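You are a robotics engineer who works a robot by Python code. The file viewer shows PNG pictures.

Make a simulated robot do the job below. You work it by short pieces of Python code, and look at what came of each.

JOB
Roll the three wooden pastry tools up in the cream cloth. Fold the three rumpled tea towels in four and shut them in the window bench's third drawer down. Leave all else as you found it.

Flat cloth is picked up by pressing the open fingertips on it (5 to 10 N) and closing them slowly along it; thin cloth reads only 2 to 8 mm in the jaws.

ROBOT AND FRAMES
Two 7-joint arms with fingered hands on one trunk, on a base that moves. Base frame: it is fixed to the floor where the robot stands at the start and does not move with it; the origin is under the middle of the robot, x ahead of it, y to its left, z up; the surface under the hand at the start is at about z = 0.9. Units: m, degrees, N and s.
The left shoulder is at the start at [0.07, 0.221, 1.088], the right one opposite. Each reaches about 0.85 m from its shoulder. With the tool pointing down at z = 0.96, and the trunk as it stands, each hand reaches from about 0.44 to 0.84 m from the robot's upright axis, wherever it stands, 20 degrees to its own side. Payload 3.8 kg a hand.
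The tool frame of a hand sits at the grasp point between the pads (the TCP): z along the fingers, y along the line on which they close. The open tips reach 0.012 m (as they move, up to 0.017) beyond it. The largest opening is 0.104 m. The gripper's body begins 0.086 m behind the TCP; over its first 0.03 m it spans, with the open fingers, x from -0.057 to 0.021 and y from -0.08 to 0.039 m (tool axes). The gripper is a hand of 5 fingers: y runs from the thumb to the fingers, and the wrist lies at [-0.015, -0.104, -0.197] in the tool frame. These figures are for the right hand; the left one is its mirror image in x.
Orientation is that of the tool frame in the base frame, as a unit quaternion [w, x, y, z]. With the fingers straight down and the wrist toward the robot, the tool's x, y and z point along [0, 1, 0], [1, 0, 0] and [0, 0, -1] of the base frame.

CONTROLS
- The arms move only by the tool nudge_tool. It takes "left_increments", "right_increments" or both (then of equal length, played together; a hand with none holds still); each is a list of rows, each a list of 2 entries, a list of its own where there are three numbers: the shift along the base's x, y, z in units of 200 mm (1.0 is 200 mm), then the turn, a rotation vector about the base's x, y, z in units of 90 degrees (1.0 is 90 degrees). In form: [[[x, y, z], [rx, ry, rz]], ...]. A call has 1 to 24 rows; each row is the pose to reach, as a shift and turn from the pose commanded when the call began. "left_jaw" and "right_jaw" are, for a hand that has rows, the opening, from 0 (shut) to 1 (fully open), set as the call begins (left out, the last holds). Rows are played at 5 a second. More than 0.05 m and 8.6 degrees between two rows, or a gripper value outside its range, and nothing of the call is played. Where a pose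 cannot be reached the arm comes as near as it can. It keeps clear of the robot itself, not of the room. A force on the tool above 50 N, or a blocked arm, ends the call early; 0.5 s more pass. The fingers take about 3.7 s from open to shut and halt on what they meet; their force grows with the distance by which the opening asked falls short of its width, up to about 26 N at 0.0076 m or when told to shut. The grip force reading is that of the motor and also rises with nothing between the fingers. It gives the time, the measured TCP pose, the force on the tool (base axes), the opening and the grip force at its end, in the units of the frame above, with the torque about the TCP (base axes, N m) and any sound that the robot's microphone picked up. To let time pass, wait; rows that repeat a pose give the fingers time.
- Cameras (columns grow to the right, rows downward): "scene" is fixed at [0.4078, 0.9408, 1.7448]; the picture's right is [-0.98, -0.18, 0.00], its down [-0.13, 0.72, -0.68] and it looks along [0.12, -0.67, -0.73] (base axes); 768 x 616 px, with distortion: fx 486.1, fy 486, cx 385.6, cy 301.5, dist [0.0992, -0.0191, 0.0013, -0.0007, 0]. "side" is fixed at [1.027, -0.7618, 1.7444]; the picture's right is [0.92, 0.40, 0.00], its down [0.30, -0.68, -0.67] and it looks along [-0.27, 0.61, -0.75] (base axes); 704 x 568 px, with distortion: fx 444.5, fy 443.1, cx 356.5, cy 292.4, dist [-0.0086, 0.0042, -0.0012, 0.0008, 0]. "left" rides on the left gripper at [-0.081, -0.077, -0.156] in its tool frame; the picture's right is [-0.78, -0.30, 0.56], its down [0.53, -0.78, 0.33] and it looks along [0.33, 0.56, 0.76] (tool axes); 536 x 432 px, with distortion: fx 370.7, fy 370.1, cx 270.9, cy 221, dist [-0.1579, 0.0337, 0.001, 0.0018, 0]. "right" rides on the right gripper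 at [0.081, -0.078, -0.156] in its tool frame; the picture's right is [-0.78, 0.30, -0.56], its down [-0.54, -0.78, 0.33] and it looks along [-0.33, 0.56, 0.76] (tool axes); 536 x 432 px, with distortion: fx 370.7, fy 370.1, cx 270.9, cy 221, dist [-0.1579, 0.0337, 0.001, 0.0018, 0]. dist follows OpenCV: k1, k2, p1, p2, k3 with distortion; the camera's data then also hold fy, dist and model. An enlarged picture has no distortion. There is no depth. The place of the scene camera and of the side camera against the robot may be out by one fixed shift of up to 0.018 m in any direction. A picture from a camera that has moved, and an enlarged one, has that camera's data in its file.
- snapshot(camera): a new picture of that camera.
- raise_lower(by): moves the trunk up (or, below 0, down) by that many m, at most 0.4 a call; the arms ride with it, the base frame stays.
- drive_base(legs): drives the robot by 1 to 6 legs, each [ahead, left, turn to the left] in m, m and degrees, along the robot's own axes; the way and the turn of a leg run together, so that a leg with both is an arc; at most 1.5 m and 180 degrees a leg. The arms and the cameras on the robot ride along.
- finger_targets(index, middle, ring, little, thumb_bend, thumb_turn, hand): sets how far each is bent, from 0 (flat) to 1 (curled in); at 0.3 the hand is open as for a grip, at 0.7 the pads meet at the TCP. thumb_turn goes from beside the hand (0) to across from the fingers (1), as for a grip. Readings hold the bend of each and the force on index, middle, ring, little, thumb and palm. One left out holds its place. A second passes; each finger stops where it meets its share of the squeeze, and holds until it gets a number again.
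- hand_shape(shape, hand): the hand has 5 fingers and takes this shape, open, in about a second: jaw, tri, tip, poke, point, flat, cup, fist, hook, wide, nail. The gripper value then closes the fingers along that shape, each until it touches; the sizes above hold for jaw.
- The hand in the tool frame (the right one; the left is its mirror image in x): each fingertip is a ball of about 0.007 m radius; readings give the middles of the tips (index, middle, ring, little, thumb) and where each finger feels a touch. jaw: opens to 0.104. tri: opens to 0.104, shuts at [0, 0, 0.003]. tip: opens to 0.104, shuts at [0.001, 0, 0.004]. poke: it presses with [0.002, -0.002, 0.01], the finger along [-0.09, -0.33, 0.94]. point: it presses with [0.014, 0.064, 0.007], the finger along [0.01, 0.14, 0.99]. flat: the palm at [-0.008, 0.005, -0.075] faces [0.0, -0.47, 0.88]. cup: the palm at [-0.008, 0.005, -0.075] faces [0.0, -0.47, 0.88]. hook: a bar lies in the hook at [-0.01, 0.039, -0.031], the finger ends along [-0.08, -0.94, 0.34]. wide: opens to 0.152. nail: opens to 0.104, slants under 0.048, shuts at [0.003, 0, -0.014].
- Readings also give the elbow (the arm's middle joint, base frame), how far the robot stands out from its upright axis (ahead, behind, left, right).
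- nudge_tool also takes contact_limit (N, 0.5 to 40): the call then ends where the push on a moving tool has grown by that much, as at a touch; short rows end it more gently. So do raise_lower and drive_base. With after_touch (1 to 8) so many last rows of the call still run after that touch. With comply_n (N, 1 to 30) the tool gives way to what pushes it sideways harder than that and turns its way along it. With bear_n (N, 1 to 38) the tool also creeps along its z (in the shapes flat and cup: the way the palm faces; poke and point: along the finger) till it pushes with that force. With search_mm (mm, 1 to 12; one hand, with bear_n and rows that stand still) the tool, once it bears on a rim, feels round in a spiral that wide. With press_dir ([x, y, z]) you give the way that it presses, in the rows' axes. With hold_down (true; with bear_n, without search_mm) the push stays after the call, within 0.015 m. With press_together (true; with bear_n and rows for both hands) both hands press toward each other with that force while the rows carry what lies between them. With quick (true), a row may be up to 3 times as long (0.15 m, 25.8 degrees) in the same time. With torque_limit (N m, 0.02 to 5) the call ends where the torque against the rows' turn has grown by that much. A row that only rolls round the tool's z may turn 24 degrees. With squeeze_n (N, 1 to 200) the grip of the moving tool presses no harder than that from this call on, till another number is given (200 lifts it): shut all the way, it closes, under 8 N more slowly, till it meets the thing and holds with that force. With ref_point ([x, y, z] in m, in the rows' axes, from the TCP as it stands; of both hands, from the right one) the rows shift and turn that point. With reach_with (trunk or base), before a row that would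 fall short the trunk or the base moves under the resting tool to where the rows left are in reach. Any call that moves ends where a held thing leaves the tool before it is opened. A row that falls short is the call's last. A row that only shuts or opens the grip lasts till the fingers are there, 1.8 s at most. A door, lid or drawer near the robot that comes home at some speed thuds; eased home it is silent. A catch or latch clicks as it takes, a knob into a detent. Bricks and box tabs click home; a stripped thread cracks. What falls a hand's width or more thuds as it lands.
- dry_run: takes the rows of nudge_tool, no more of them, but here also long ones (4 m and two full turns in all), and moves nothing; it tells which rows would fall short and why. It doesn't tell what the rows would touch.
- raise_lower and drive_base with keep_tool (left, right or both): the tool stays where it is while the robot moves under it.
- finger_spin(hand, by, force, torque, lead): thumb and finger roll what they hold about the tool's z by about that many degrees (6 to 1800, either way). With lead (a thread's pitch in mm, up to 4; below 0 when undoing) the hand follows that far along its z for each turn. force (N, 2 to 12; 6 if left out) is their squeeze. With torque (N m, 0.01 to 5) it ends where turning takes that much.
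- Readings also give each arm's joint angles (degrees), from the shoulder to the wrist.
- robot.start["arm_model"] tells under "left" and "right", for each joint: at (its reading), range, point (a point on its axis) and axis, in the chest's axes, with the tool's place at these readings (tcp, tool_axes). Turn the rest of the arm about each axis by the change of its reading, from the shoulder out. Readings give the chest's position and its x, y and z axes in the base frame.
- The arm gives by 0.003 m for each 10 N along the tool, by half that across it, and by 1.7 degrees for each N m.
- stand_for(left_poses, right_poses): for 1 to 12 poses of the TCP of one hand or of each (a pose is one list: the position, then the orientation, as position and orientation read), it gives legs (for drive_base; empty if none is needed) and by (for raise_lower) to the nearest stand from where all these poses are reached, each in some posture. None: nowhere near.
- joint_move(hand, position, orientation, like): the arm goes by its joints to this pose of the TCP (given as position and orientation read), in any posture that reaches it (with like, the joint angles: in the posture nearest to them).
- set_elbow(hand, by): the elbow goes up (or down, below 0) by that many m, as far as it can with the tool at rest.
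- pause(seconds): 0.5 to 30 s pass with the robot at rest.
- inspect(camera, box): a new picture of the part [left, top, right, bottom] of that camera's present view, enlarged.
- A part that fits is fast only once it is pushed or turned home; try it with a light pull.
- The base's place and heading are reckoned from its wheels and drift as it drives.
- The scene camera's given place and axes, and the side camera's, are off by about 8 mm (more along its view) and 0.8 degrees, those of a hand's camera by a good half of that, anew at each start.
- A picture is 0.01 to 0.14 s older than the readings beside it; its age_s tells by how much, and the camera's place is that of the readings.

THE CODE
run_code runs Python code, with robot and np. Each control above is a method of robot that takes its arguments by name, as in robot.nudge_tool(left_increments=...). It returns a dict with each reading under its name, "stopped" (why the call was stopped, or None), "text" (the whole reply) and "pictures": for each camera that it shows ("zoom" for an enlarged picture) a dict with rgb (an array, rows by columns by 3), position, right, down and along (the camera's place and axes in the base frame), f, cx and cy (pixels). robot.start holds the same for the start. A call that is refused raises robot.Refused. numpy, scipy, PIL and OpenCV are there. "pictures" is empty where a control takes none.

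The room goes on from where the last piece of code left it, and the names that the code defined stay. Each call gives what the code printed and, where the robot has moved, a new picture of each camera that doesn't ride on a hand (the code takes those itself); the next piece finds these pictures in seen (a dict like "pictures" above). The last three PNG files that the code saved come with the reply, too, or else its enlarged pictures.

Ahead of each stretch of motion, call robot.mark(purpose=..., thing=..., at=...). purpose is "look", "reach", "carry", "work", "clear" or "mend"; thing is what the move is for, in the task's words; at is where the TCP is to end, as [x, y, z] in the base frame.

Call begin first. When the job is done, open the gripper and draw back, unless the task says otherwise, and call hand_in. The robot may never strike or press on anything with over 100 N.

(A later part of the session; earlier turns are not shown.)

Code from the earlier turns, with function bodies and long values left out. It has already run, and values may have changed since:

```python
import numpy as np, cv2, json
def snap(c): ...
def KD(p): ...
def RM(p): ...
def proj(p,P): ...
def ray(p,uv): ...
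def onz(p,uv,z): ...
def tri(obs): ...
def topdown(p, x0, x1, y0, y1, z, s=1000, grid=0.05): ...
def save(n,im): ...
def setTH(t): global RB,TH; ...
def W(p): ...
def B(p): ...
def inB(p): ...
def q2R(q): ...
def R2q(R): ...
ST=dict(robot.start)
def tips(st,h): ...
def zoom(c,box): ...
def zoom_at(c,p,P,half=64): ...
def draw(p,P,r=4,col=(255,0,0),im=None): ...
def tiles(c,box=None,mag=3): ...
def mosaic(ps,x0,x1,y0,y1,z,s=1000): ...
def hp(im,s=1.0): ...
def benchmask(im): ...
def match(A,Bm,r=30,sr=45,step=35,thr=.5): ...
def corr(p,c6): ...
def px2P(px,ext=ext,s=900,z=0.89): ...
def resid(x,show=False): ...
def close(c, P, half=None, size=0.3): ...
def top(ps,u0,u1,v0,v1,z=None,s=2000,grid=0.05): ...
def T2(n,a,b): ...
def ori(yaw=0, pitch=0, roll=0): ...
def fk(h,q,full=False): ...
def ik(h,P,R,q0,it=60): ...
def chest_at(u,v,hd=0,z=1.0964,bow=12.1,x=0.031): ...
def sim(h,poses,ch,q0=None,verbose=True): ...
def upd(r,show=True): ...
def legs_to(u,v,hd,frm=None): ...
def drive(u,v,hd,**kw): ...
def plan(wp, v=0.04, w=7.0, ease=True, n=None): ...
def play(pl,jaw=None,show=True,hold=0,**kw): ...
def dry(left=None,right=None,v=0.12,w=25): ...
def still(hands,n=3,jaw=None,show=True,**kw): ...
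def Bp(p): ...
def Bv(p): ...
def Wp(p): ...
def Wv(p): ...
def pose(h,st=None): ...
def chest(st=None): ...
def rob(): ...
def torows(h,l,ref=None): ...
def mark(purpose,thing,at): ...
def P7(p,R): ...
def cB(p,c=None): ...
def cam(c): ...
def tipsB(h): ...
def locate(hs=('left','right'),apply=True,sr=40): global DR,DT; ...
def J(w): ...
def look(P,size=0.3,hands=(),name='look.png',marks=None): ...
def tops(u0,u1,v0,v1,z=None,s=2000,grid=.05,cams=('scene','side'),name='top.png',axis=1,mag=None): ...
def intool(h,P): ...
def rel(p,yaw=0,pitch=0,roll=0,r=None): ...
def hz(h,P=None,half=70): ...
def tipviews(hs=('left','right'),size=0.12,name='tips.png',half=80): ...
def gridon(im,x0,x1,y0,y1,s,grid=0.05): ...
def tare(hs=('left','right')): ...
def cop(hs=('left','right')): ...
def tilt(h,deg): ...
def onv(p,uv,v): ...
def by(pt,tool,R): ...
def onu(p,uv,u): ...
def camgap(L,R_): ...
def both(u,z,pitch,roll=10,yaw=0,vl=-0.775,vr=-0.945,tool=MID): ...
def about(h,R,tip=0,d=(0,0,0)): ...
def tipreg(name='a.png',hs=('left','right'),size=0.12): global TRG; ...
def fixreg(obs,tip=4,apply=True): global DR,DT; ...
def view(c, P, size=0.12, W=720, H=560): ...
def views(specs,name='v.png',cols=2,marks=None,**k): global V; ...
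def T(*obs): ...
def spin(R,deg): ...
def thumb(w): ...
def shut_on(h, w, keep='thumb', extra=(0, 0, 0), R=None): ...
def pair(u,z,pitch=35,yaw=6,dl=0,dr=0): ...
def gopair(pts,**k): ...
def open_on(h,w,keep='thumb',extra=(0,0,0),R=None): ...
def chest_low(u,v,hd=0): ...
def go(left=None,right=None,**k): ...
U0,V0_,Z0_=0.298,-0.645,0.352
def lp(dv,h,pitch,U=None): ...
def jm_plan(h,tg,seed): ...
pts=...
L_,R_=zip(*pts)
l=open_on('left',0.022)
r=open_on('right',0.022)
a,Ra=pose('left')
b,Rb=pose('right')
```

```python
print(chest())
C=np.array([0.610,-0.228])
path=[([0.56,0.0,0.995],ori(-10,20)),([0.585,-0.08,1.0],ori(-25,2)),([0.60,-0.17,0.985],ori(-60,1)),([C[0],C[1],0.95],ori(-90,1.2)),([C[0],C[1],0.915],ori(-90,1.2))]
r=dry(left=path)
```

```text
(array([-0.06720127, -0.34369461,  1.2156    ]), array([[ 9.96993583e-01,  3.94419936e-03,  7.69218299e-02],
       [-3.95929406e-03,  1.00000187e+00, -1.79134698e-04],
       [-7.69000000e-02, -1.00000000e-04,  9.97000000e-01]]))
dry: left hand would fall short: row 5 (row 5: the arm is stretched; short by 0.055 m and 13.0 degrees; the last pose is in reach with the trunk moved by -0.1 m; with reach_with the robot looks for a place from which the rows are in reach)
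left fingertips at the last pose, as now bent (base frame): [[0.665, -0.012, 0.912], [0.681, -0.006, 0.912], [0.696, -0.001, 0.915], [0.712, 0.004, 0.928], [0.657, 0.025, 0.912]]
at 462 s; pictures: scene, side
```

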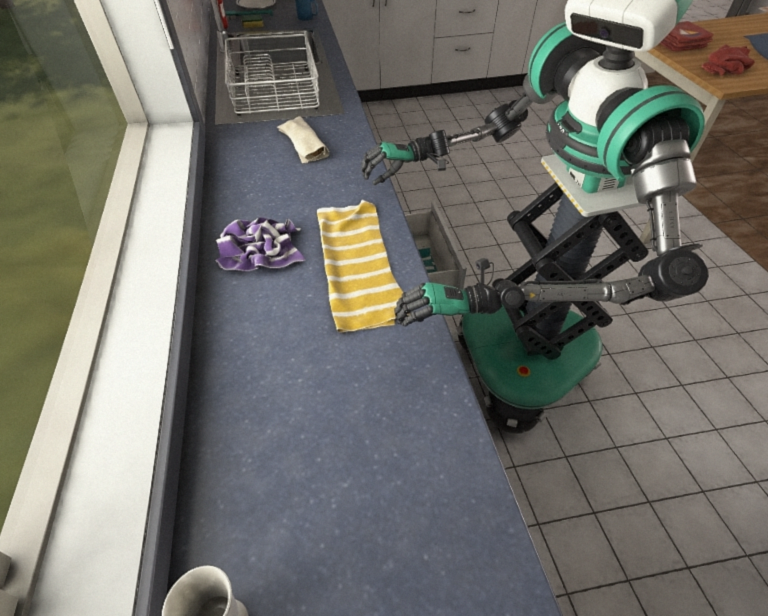

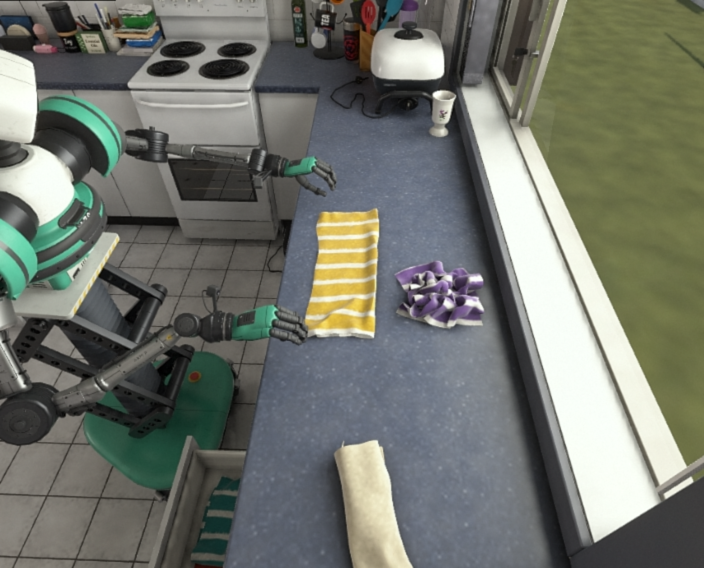

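```python
L=[([0.555,0.0,1.0],ori(-8,20)),([0.575,-0.07,1.01],ori(-22,2))]
R_=[([0.47,-0.56,1.03],ori(10,35)),([0.43,-0.62,1.10],ori(15,25))]
ch=chest_at(*rob(),z=1.0964)
o=sim('left',L,chest()); sim('left',[L[-1]]+path[2:],ch,q0=o[-1][0]);
r=dry(left=L,right=R_)
if 'every row' in r['text']:
    mark('reach','yellow tea towel',(C[0],C[1],0.915))
    go(left=L,right=R_,jaw={'left':J(0.08)},v=0.03)
    upd(robot.raise_lower(by=-0.125,keep_tool='left'))
    r=dry(left=path[2:])
```

```text
left [0.555 0.    1.   ] [ 42.  65. -35.  98.  54. -43.  20.] err 0.000 worst 0.000 elbow [0.08 0.13 1.12]
left [ 0.575 -0.07   1.01 ] [ 64.  46. -44.  79.  65. -68.  -1.] err 0.000 worst 0.000 elbow [0.17 0.07 1.12]
left [ 0.575 -0.07   1.01 ] [ 81.  48. -38.  85.  68. -84.   2.] err 0.000 worst 0.000 elbow [0.21 0.08 1.03]
left [ 0.6   -0.17   0.985] [ 88.  30. -42.  62.  81. -87. -36.] err 0.000 worst 0.000 elbow [0.27 0.   1.04]
left [ 0.61  -0.228  0.95 ] [100.  10. -49.  23.  89. -95. -77.] err 0.000 worst 0.000 elbow [ 0.3  -0.1   1.09]
left [ 0.61  -0.228  0.915] [ 96.  12. -53.  26.  92. -91. -77.] err 0.000 worst 0.000 elbow [ 0.3  -0.09  1.07]
dry: every row is in reach
left fingertips at the last pose, as now bent (base frame): [[0.592, 0.136, 1.007], [0.593, 0.153, 1.007], [0.594, 0.169, 1.01], [0.595, 0.185, 1.023], [0.555, 0.142, 1.007]]
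right fingertips at the last pose, as now bent (base frame): [[0.649, -0.407, 1.104], [0.659, -0.421, 1.103], [0.669, -0.435, 1.107], [0.674, -0.448, 1.119], [0.625, -0.432, 1.089]]
t 464.1 stopped: None | rob [-0.062 -0.347 -0.06 ] chest [-0.067 -0.344  1.215]
  left [ 0.5745 -0.0708  1.011 ] ypr [-22.    2.1   0.3] F [ 0.5 -0.2  0.1] w 0.0785 g 0.0 [0.1, 0.0, 0.0, 0.0, 0.0, 0.1] [63, 46, -43, 80, 64, -68, -1]
  right [ 0.4298 -0.6195  1.0998] ypr [15.  24.9  0.4] F [ 1.2  0.8 -0.2] w 0.0215 g 0.0 [0.0, 0.1, 0.0, 0.1, 0.1, 0.0] [17, 105, -14, 131, 56, -27, 52]
t 466.7 stopped: None | rob [-0.062 -0.347 -0.06 ] chest [-0.025 -0.344  1.086]
  left [ 0.5743 -0.0703  1.0111] ypr [-21.8   1.9   0.2] F [ 0.1 -0.3  0.1] w 0.0785 g 0.0 [0.0, 0.0, 0.0, 0.1, 0.0, 0.0] [82, 48, -37, 87, 68, -86, 4]
  right [ 0.4294 -0.62    0.9759] ypr [15.  24.6  0.3] F [1.2 0.7 0. ] w 0.0215 g 0.1 [0.1, 0.1, 0.0, 0.1, 0.0, 0.2] [44, 113, -31, 138, 59, -24, 53]
dry: every row is in reach
left fingertips at the last pose, as now bent (base frame): [[0.676, -0.038, 0.911], [0.692, -0.032, 0.911], [0.707, -0.026, 0.914], [0.72, -0.021, 0.929], [0.647, 0.053, 0.91]]
at 467 s; pictures: scene, side
```

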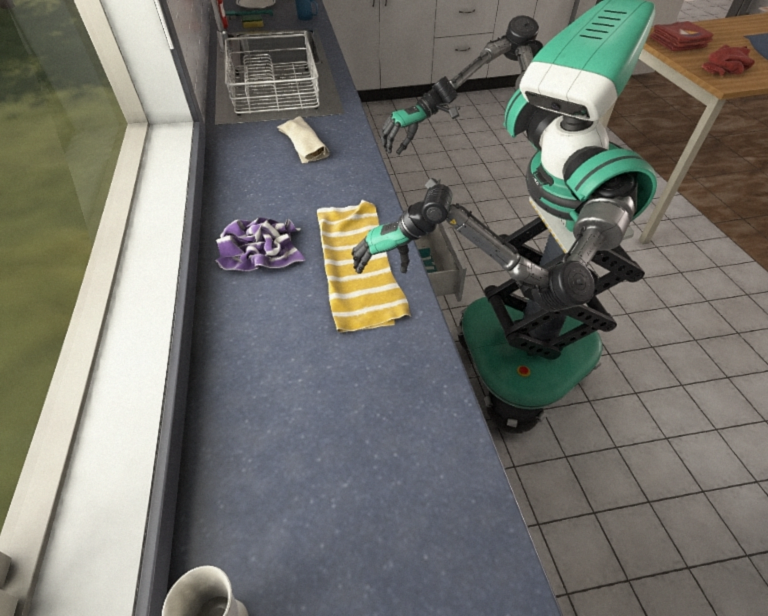

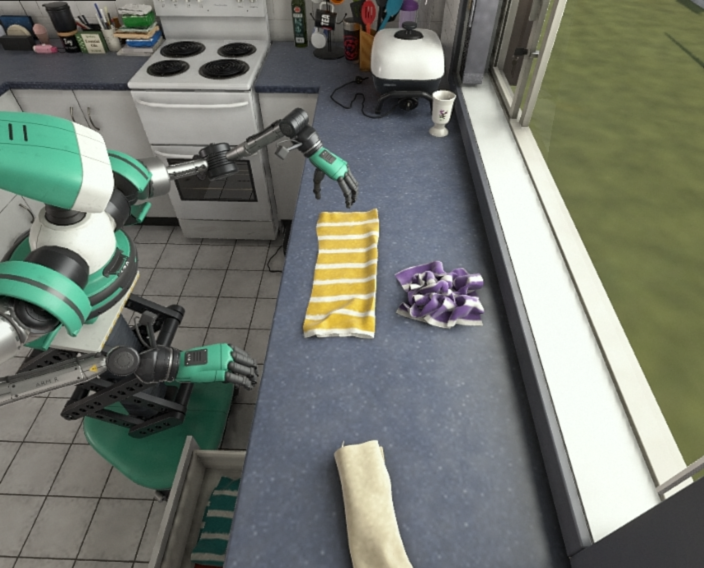

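```python
Rp=ori(-90,1.2)
go(left=[path[2],([C[0],C[1],0.945],Rp),([C[0],C[1],0.925],Rp)],v=0.025)
go(left=[([C[0],C[1],0.908],Rp)],v=0.004,ease=False,contact_limit=4)
print(tipsB('left').round(4))
still(['left'],n=3,bear_n=7,press_dir=[0,0,-1])
print(tipsB('left').round(4))
views([('scene',(C[0],C[1],0.91),0.22),('side',(C[0],C[1],0.91),0.22)],name='a.png');
```

```text
t 469.7 stopped: None | rob [-0.062 -0.347 -0.06 ] chest [-0.025 -0.345  1.086]
  left [ 0.6106 -0.2284  0.9244] ypr [-89.8   0.8  -0.1] F [ 0.5 -0.2  0. ] w 0.0785 g 0.1 [0.0, 0.0, 0.0, 0.0, 0.0, 0.1] [94, 12, -43, 32, 83, -95, -72]
  right [ 0.4304 -0.6204  0.9744] ypr [14.9 25.   0.3] F [1.3 0.6 0.1] w 0.0215 g 0.1 [0.0, 0.0, 0.0, 0.0, 0.1, 0.0] [45, 113, -32, 139, 58, -24, 54]
t 471.3 stopped: stopped in row 5 (left hand): the force on the tool changed by as much as was asked; the commanded pose now lies on the row's line, as far along as the tool got | rob [-0.062 -0.347 -0.06 ] chest [-0.025 -0.344  1.086]
  left [ 0.6102 -0.2278  0.9135] ypr [-90.3   1.3   0.3] F [ 1.  -0.5  1.2] w 0.0783 g 0.0 [0.1, 0.0, 0.0, 0.0, 0.0, 0.0] [93, 13, -42, 34, 83, -95, -73]
  right [ 0.4302 -0.62    0.9744] ypr [14.9 25.   0.1] F [0.9 0.9 0.2] w 0.0215 g 0.1 [0.1, 0.0, 0.1, 0.0, 0.0, 0.1] [45, 113, -32, 139, 58, -24, 54]
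[[ 0.6043 -0.2755  0.9099]
 [ 0.6206 -0.2744  0.9111]
 [ 0.6373 -0.2752  0.9138]
 [ 0.6516 -0.2748  0.929 ]
 [ 0.6107 -0.1791  0.9096]]
t 472.2 stopped: None | rob [-0.062 -0.347 -0.06 ] chest [-0.025 -0.345  1.086]
  left [ 0.6103 -0.2279  0.9133] ypr [-90.3   1.    0.4] F [ 0.7 -1.   6.2] w 0.081 g 0.1 [0.0, 0.1, 0.1, 0.0, 0.1, 0.0] [93, 13, -42, 34, 83, -95, -73]
  right [ 0.4299 -0.6203  0.9744] ypr [14.9 25.   0.3] F [1.3 1.1 0.2] w 0.0215 g 0.1 [0.0, 0.1, 0.0, 0.0, 0.0, 0.0] [45, 113, -32, 139, 57, -24, 54]
[[ 0.6043 -0.2756  0.9094]
 [ 0.6206 -0.2746  0.9106]
 [ 0.6373 -0.2753  0.9133]
 [ 0.6516 -0.275   0.9286]
 [ 0.6108 -0.1792  0.9096]]
at 472 s; pictures: scene, side, a.png
```

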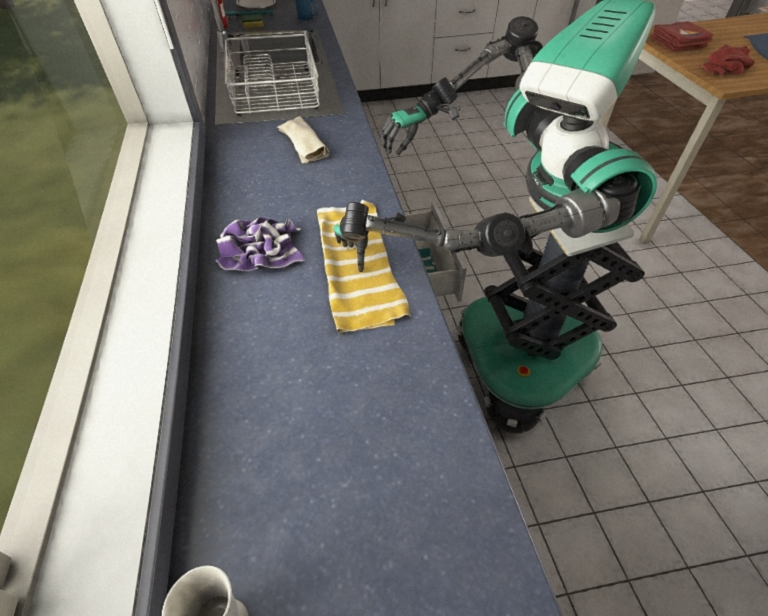

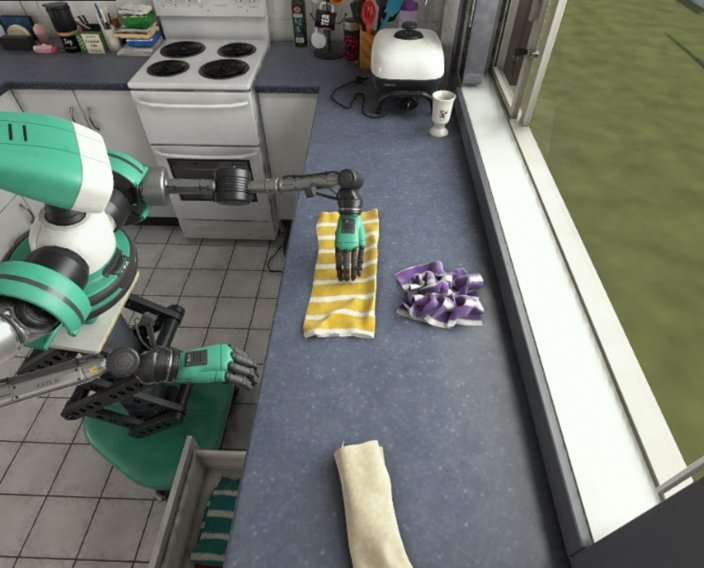

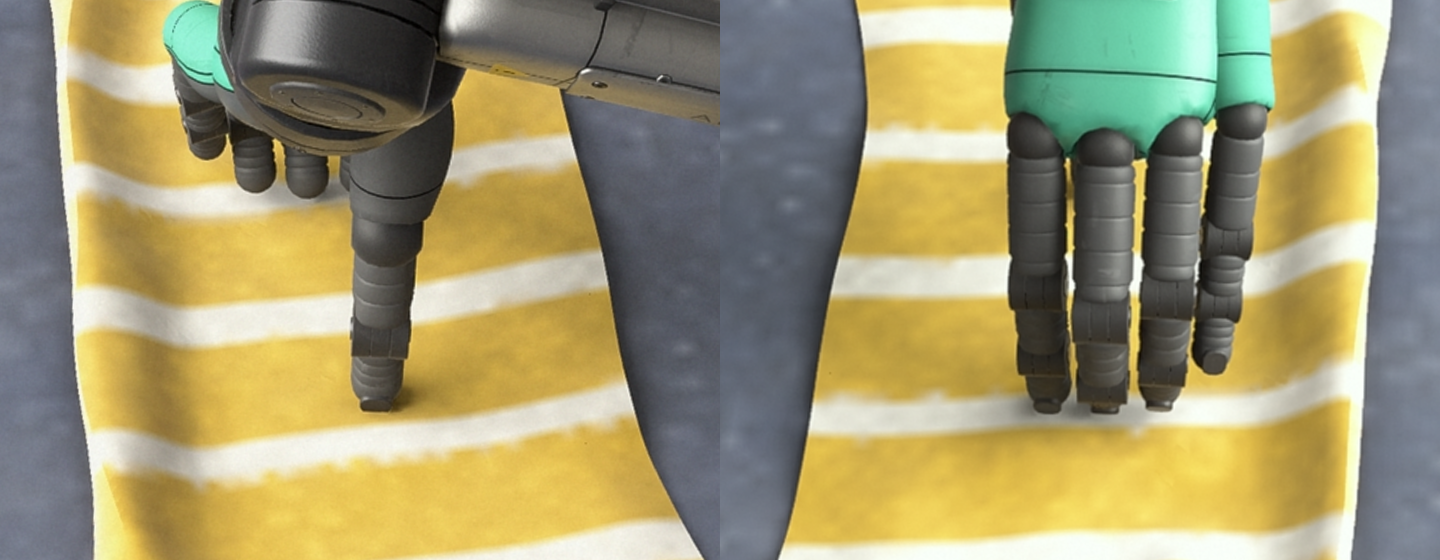

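```python
mark('work','yellow tea towel',pose('left')[0])
still(['left'],n=8,jaw={'left':0},bear_n=7,press_dir=[0,0,-1],squeeze_n=24)
if ST['left_width']>0.012: still(['left'],n=3,bear_n=7,press_dir=[0,0,-1])
views([('scene',(C[0],C[1],0.92),0.3),('side',(C[0],C[1],0.92),0.3),('left',(C[0],C[1],0.92),0.2),('right',(C[0],C[1],0.92),0.3)],name='a.png');
```

```text
t 477.1 stopped: None | rob [-0.062 -0.347 -0.06 ] chest [-0.025 -0.345  1.086]
  left [ 0.6097 -0.2276  0.9137] ypr [-90.3   1.5   0.4] F [-0.1 -0.9  7. ] w 0.0 g 24.2 [0.1, 0.0, 0.0, 0.1, 0.0, 0.0] [92, 13, -42, 34, 83, -95, -73]
  right [ 0.4295 -0.6204  0.9748] ypr [14.9 25.   0.1] F [1.5 0.9 0.3] w 0.0215 g 0.0 [0.0, 0.0, 0.0, 0.1, 0.1, 0.0] [45, 113, -32, 139, 58, -24, 54]
at 477 s; pictures: scene, side, a.png
```

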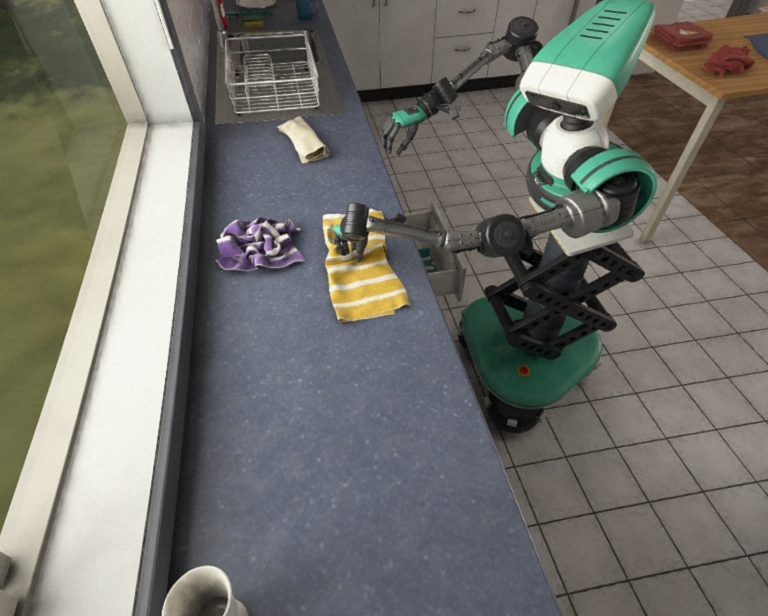

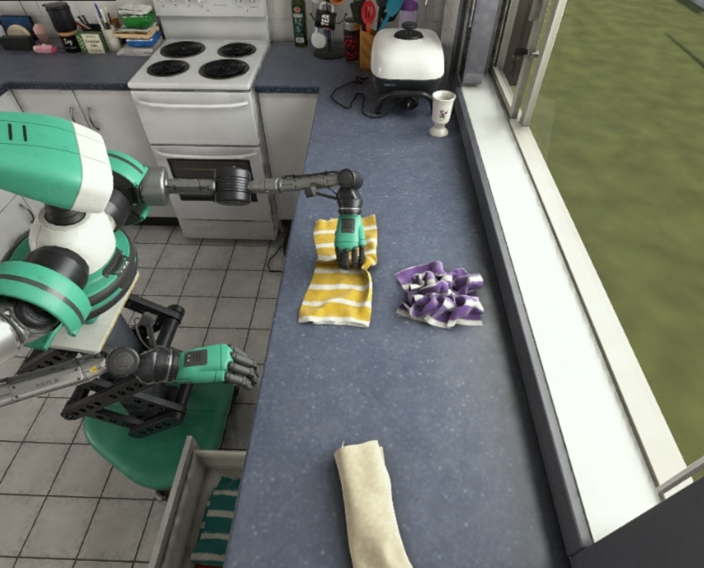

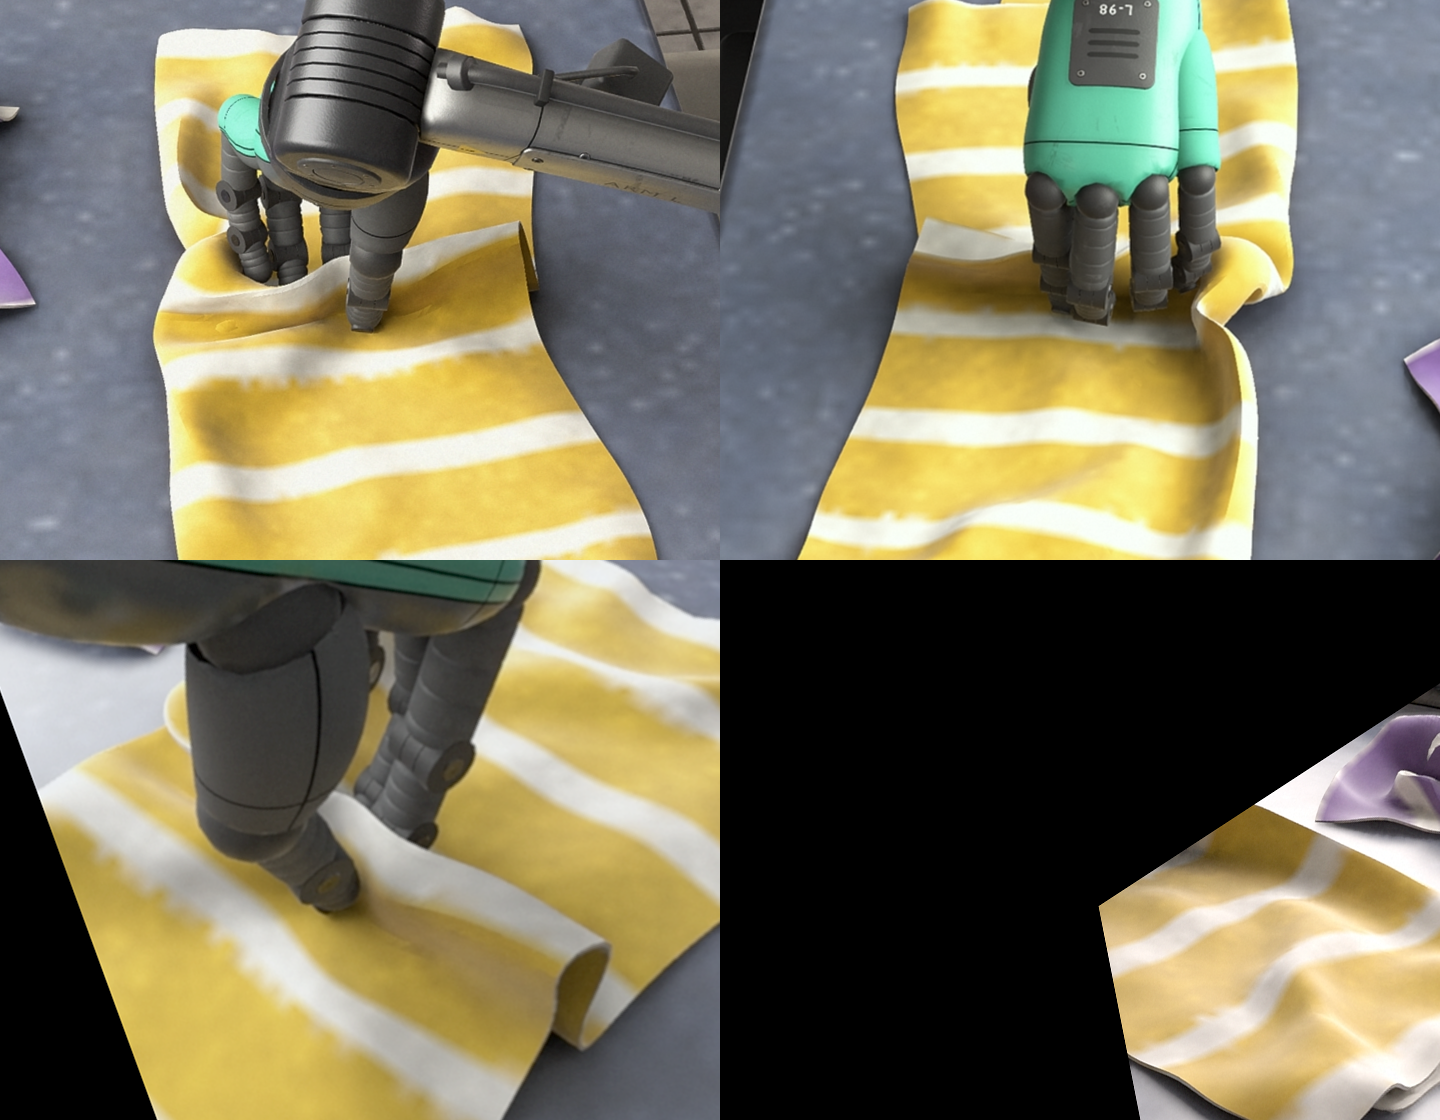

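```python
a,Ra=pose('left')
L=[(a+[0,0,0.04],Rp),([0.585,-0.228,1.03],Rp),([0.54,-0.222,1.14],ori(-90,3))]
r=dry(left=L)
if 'every row' in r['text']:
    mark('carry','yellow tea towel',L[-1][0])
    go(left=L,v=0.022)
    P=(0.54,-0.222,1.03)
    views([('scene',P,0.4),('side',P,0.4),('left',P,0.3),('right',P,0.4)],name='a.png');
```

```text
dry: every row is in reach
left fingertips at the last pose, as now bent (base frame): [[0.591, -0.016, 1.132], [0.605, -0.011, 1.132], [0.622, -0.002, 1.135], [0.637, 0.002, 1.148], [0.592, 0.0, 1.133]]
t 480.2 stopped: None | rob [-0.062 -0.347 -0.06 ] chest [-0.024 -0.344  1.086]
  left [ 0.54   -0.2214  1.1357] ypr [-89.7   2.9  -0.4] F [ 0.4 -0.4 -0.4] w 0.0 g 23.7 [0.1, 0.1, 0.0, 0.0, 0.0, 0.1] [109, 16, -36, 45, 90, -112, -52]
  right [ 0.4305 -0.6202  0.9746] ypr [14.9 25.   0.1] F [1.3 0.9 0.2] w 0.0215 g 0.1 [0.1, 0.0, 0.0, 0.0, 0.0, 0.0] [45, 113, -32, 139, 58, -24, 54]
at 481 s; pictures: scene, side, a.png
```

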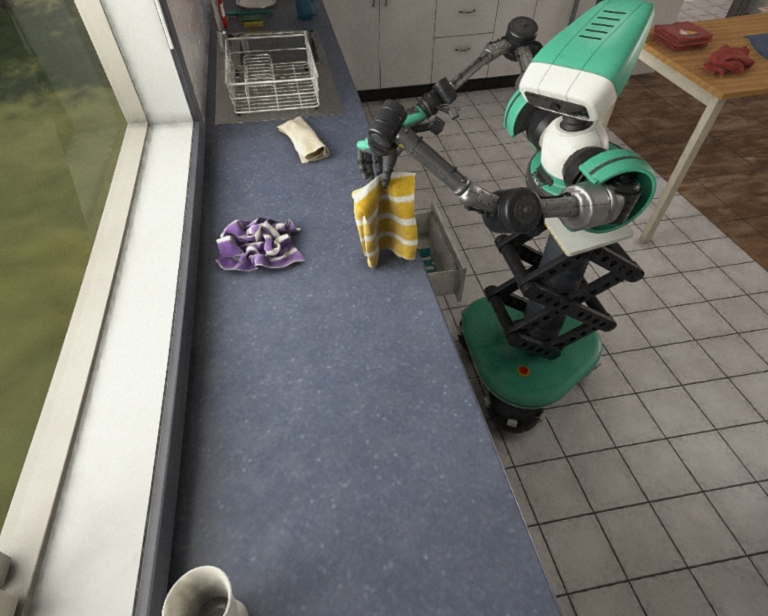

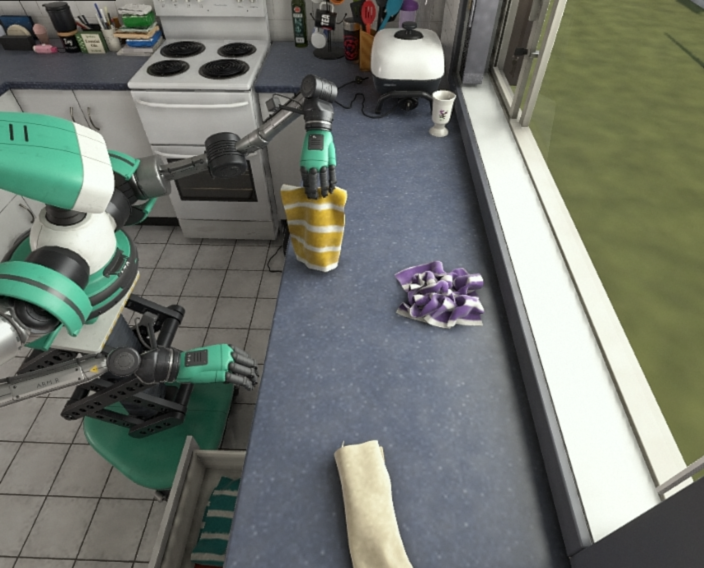

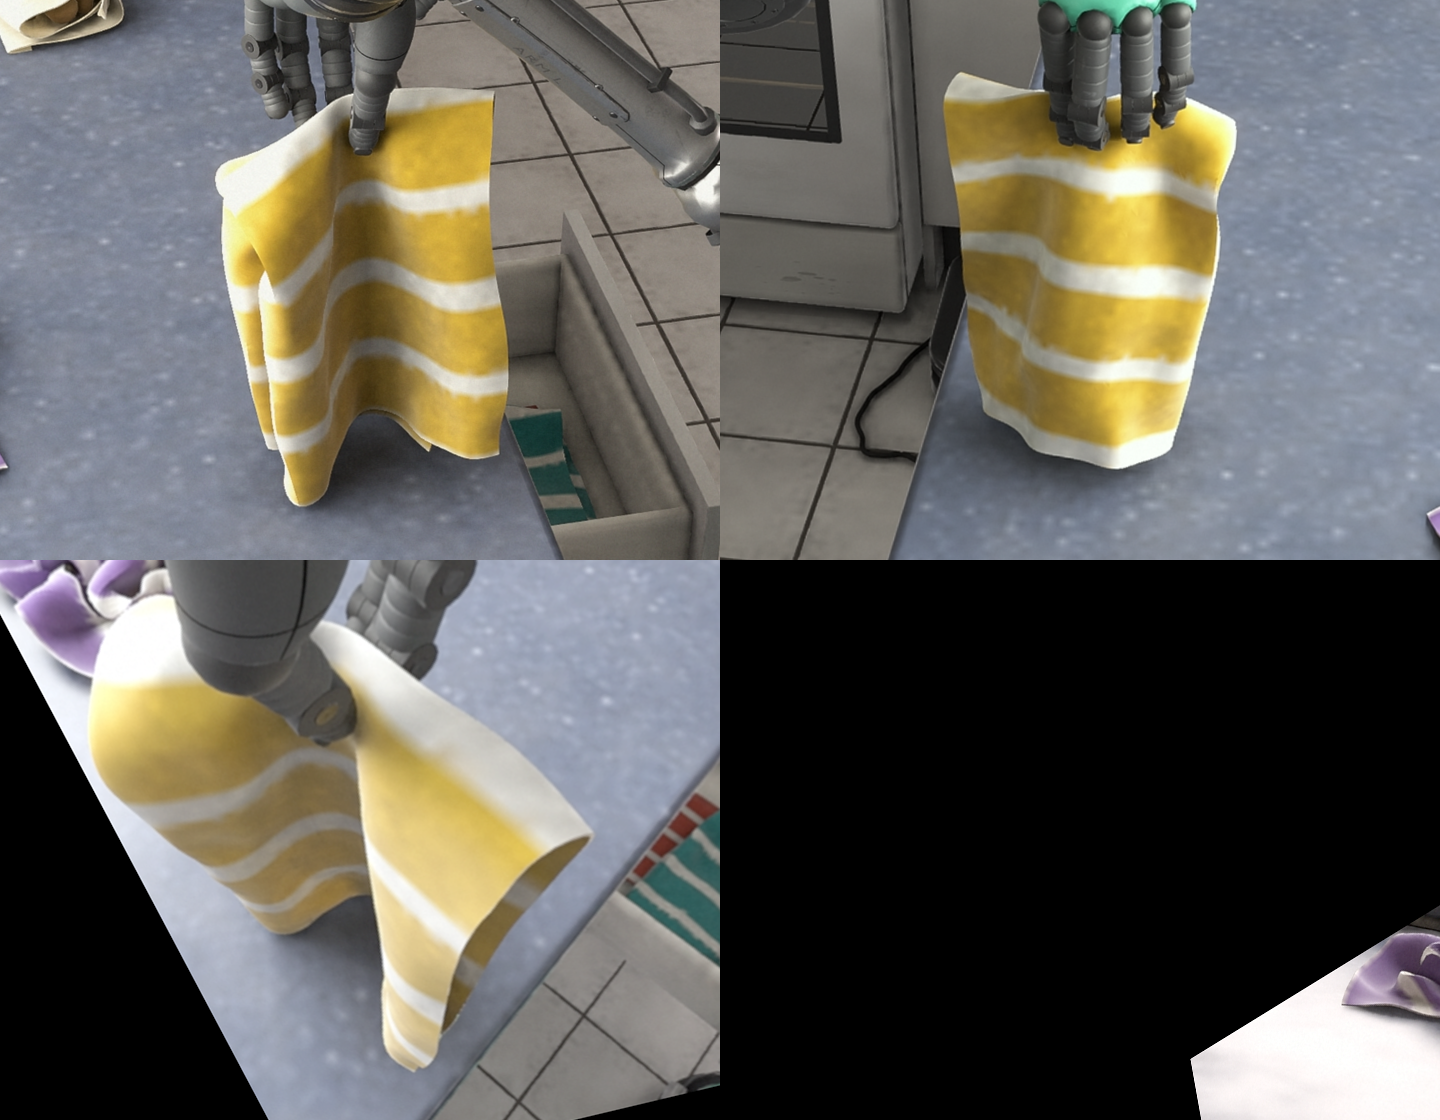

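```python
mark('carry','yellow tea towel',(0.298,-0.64,0.62))
drive(-0.28,-0.874,0)
upd(robot.raise_lower(by=-0.125))
tipreg()
```

```text
t 485.8 stopped: None | rob [-0.288 -0.875 -1.16 ] chest [-0.253 -0.876  1.086]
  left [ 0.3136 -0.7626  1.1356] ypr [-90.6   2.8  -0.4] F [ 0.2 -0.3 -0.5] w 0.0 g 23.2 [0.1, 0.1, 0.1, 0.0, 0.1, 0.0] [109, 16, -36, 45, 90, -112, -52]
  right [ 0.1975 -1.1593  0.9744] ypr [14.1 24.9  0.3] F [1.2 0.9 0.1] w 0.0215 g 0.0 [0.0, 0.0, 0.0, 0.0, 0.1, 0.0] [45, 113, -32, 139, 58, -24, 54]
t 488.0 stopped: None | rob [-0.288 -0.875 -1.16 ] chest [-0.193 -0.877  0.939]
  left [ 0.3113 -0.7621  1.0133] ypr [-90.5   2.8  -0.2] F [ 0.2 -0.4 -0.6] w 0.0 g 23.8 [0.0, 0.0, 0.1, 0.0, 0.0, 0.0] [118, 21, -32, 64, 95, -115, -37]
  right [ 0.2124 -1.159   0.7958] ypr [13.9 19.3  1.6] F [0.2 0.8 0.1] w 0.0215 g 0.1 [0.0, 0.0, 0.1, 0.1, 0.1, 0.0] [58, 123, -35, 144, 63, -19, 55]
at 489 s; pictures: scene, side, a.png
```

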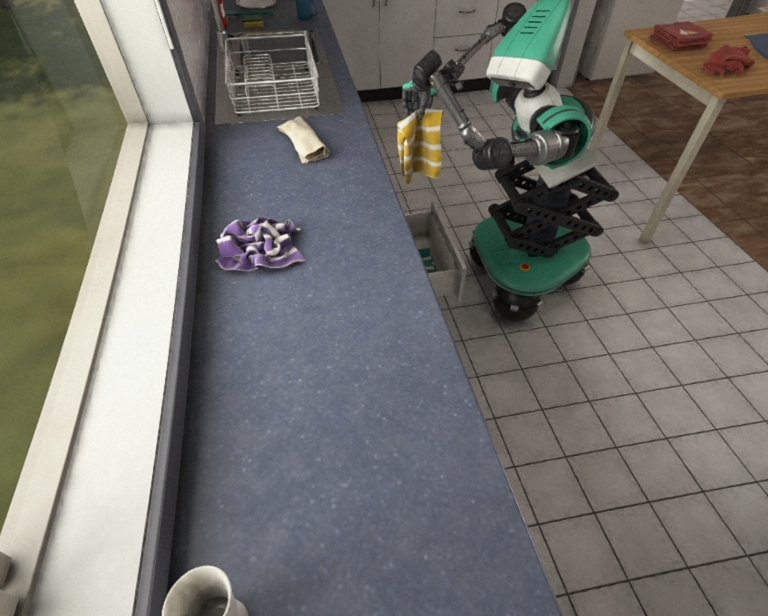

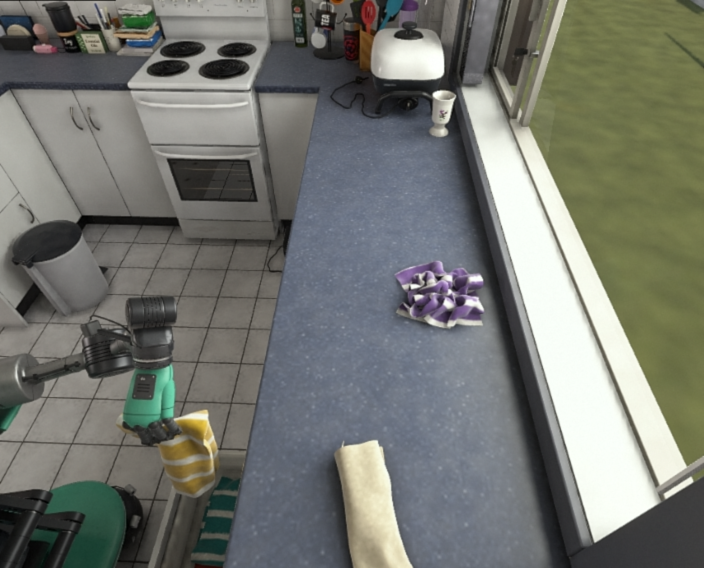

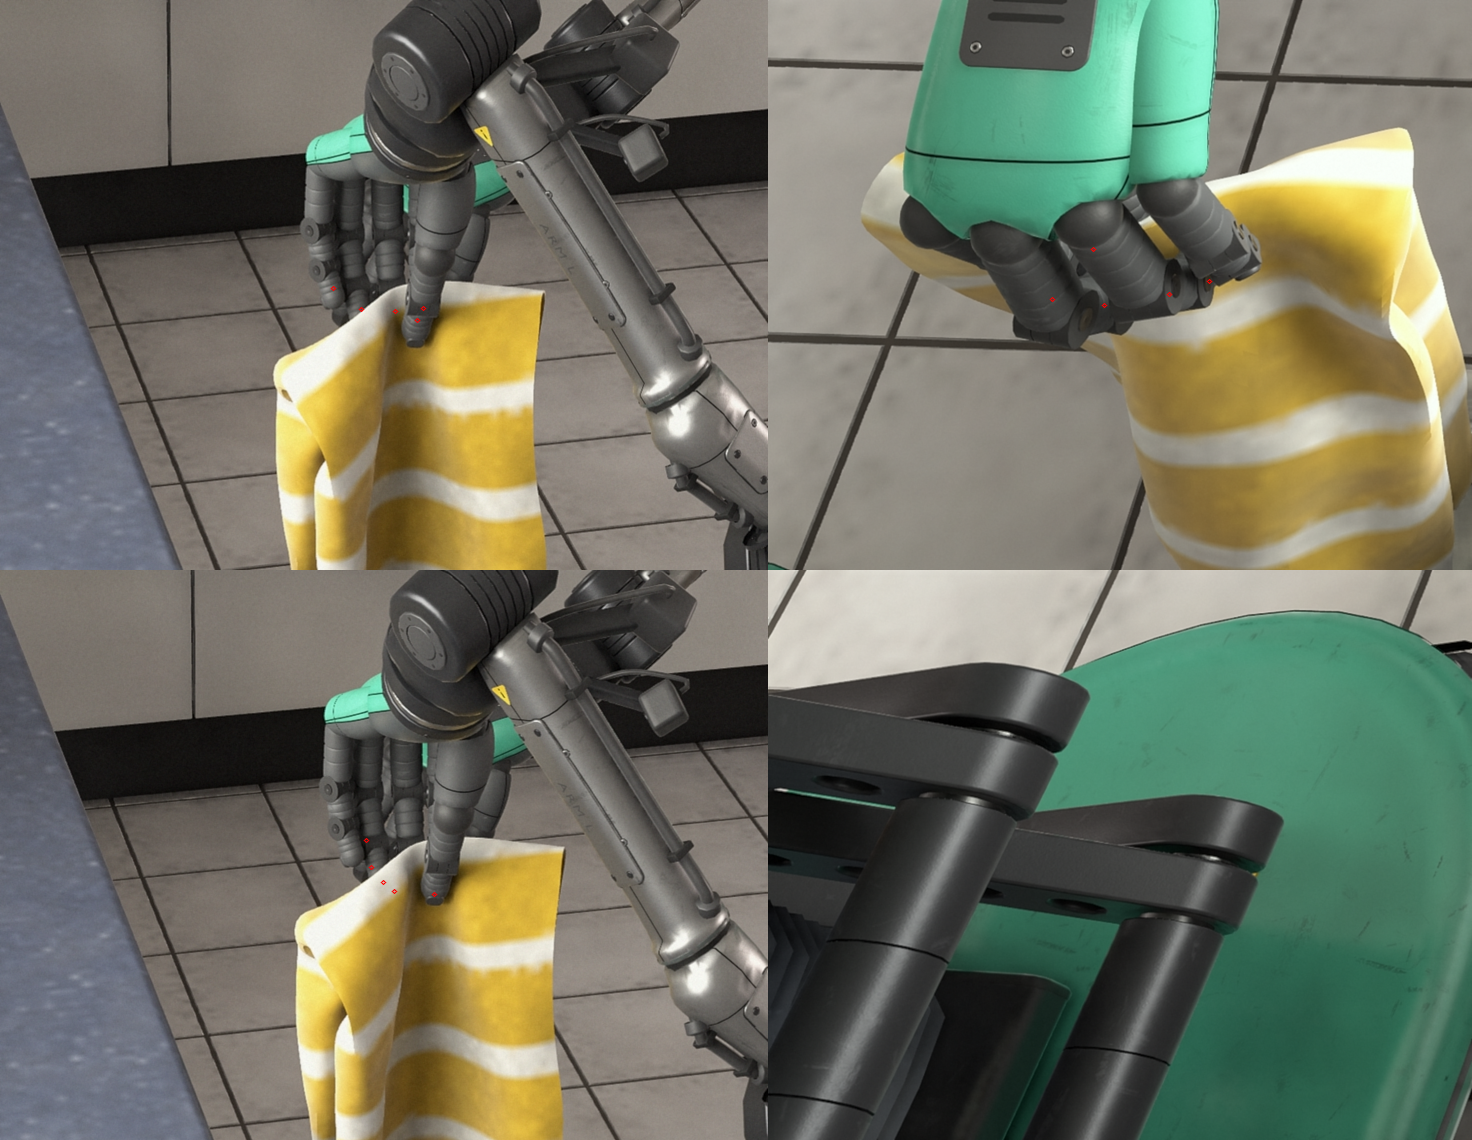

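```python
print(U0,V0_,Z0_)
Z0_=0.366
L=[([0.305,-0.72,0.86],ori(-90,-3)),([0.298,-0.655,0.72],ori(-90,-9)),lp(-0.003,0.25,-13)]
R_=[([0.235,-1.14,0.73],ori(30,12)),([0.25,-1.11,0.65],ori(55,5))]
lay=[lp(0.0,0.225,-15),lp(0.022,0.2,-17),lp(0.078,0.158,-22),lp(0.128,0.113,-27),lp(0.162,0.071,-35),lp(0.182,0.039,-42)]
r=dry(left=L+lay); r2=dry(right=R_)
if 'every row' in r['text'] and 'every row' in r2['text']:
    go(left=L,right=R_,v=0.035)
    P=(0.30,-0.68,0.45)
    views([('scene',P,0.45),('side',P,0.45),('left',(0.3,-0.68,0.42),0.4),('right',P,0.5)],name='a.png');
```

```text
0.298 -0.645 0.352
dry: every row is in reach
left fingertips at the last pose, as now bent (base frame): [[0.584, -0.664, 0.399], [0.598, -0.658, 0.397], [0.617, -0.653, 0.402], [0.635, -0.656, 0.41], [0.587, -0.653, 0.41]]
dry: every row is in reach
right fingertips at the last pose, as now bent (base frame): [[0.647, -0.926, 0.645], [0.663, -0.93, 0.645], [0.68, -0.933, 0.648], [0.694, -0.936, 0.661], [0.644, -0.963, 0.643]]
t 493.3 stopped: None | rob [-0.288 -0.875 -1.16 ] chest [-0.19  -0.877  0.937]
  left [ 0.3005 -0.6417  0.6131] ypr [-90.  -12.6  -0.3] F [ 0.4 -0.5 -0.3] w 0.0 g 24.3 [0.1, 0.0, 0.0, 0.1, 0.0, 0.0] [76, 52, -50, 90, 87, -84, -60]
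  right [ 0.251  -1.1104  0.6468] ypr [55.3  4.8  0.3] F [ 0.4  0.1 -0.3] w 0.0215 g 0.0 [0.0, 0.0, 0.0, 0.1, 0.0, 0.0] [-22, 110, 28, 115, 122, -27, -41]
at 494 s; pictures: scene, side, a.png
```

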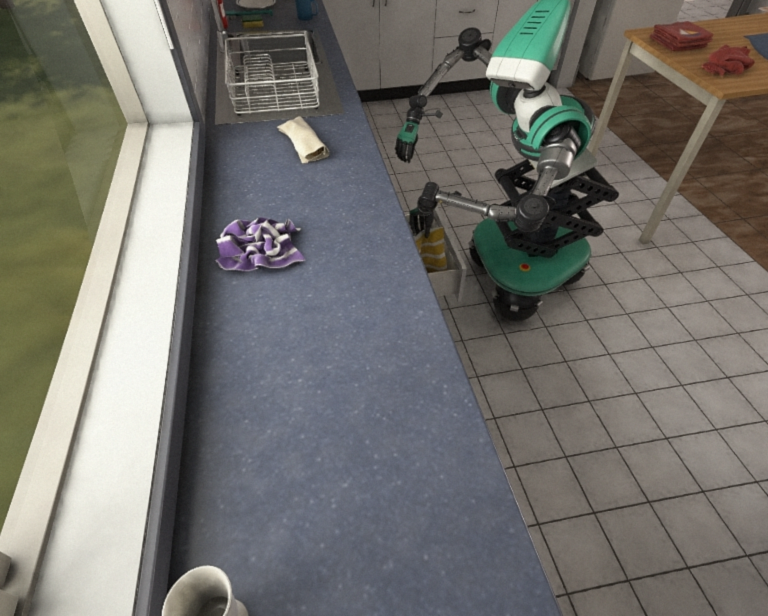

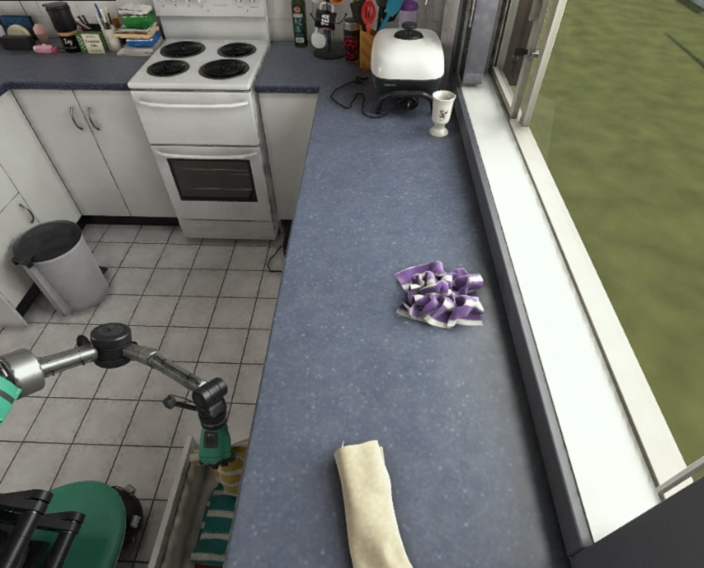

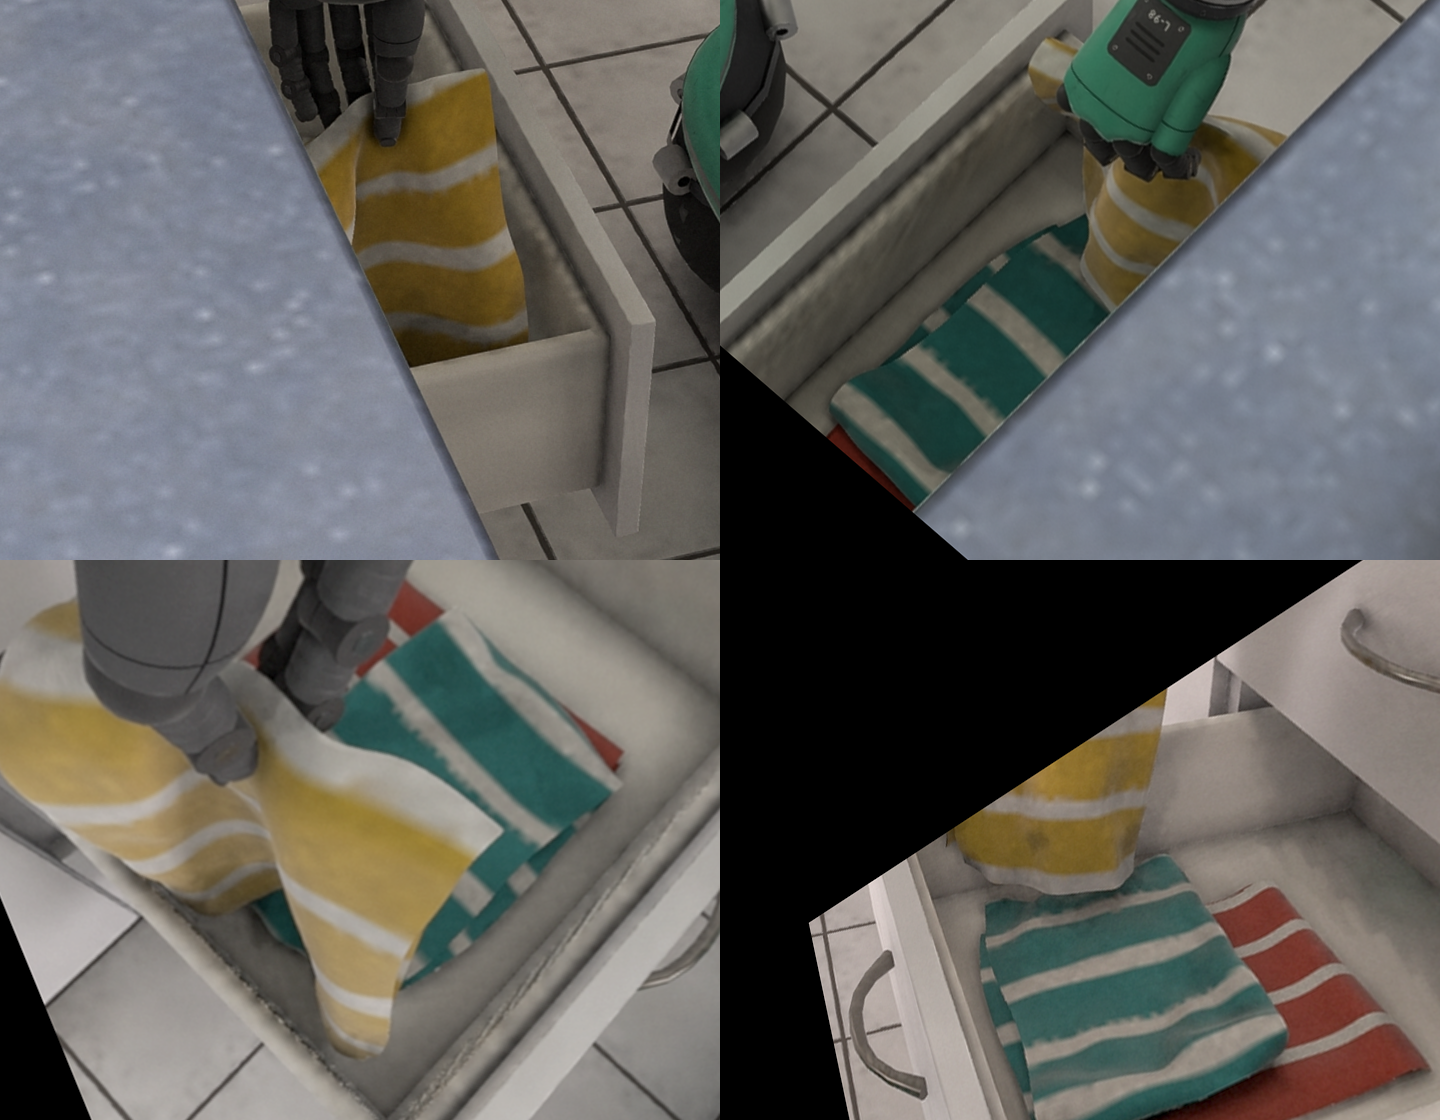

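```python
lay=[lp(0.0,0.222,-15),lp(0.026,0.202,-17),lp(0.084,0.163,-22),lp(0.134,0.116,-27),lp(0.168,0.073,-35)]
mark('carry','yellow tea towel',lp(0.186,0.04,-42)[0])
go(left=lay,v=0.02)
P=(0.30,-0.72,0.39)
views([('scene',P,0.4),('side',P,0.4),('left',(0.3,-0.70,0.39),0.32),('right',P,0.4)],name='a.png');
```

```text
t 497.7 stopped: None | rob [-0.288 -0.875 -1.16 ] chest [-0.19  -0.877  0.937]
  left [ 0.2979 -0.8129  0.4393] ypr [-90.  -35.3   0.1] F [ 0.6 -0.8  0. ] w 0.0 g 23.5 [0.0, 0.0, 0.0, 0.0, 0.0, 0.0] [76, 13, -71, 62, 53, -78, -43]
  right [ 0.2514 -1.1104  0.6477] ypr [55.3  4.8  0.2] F [0.5 0.4 0. ] w 0.0215 g 0.1 [0.0, 0.1, 0.0, 0.0, 0.0, 0.0] [-22, 110, 28, 115, 122, -27, -40]
at 498 s; pictures: scene, side, a.png
```

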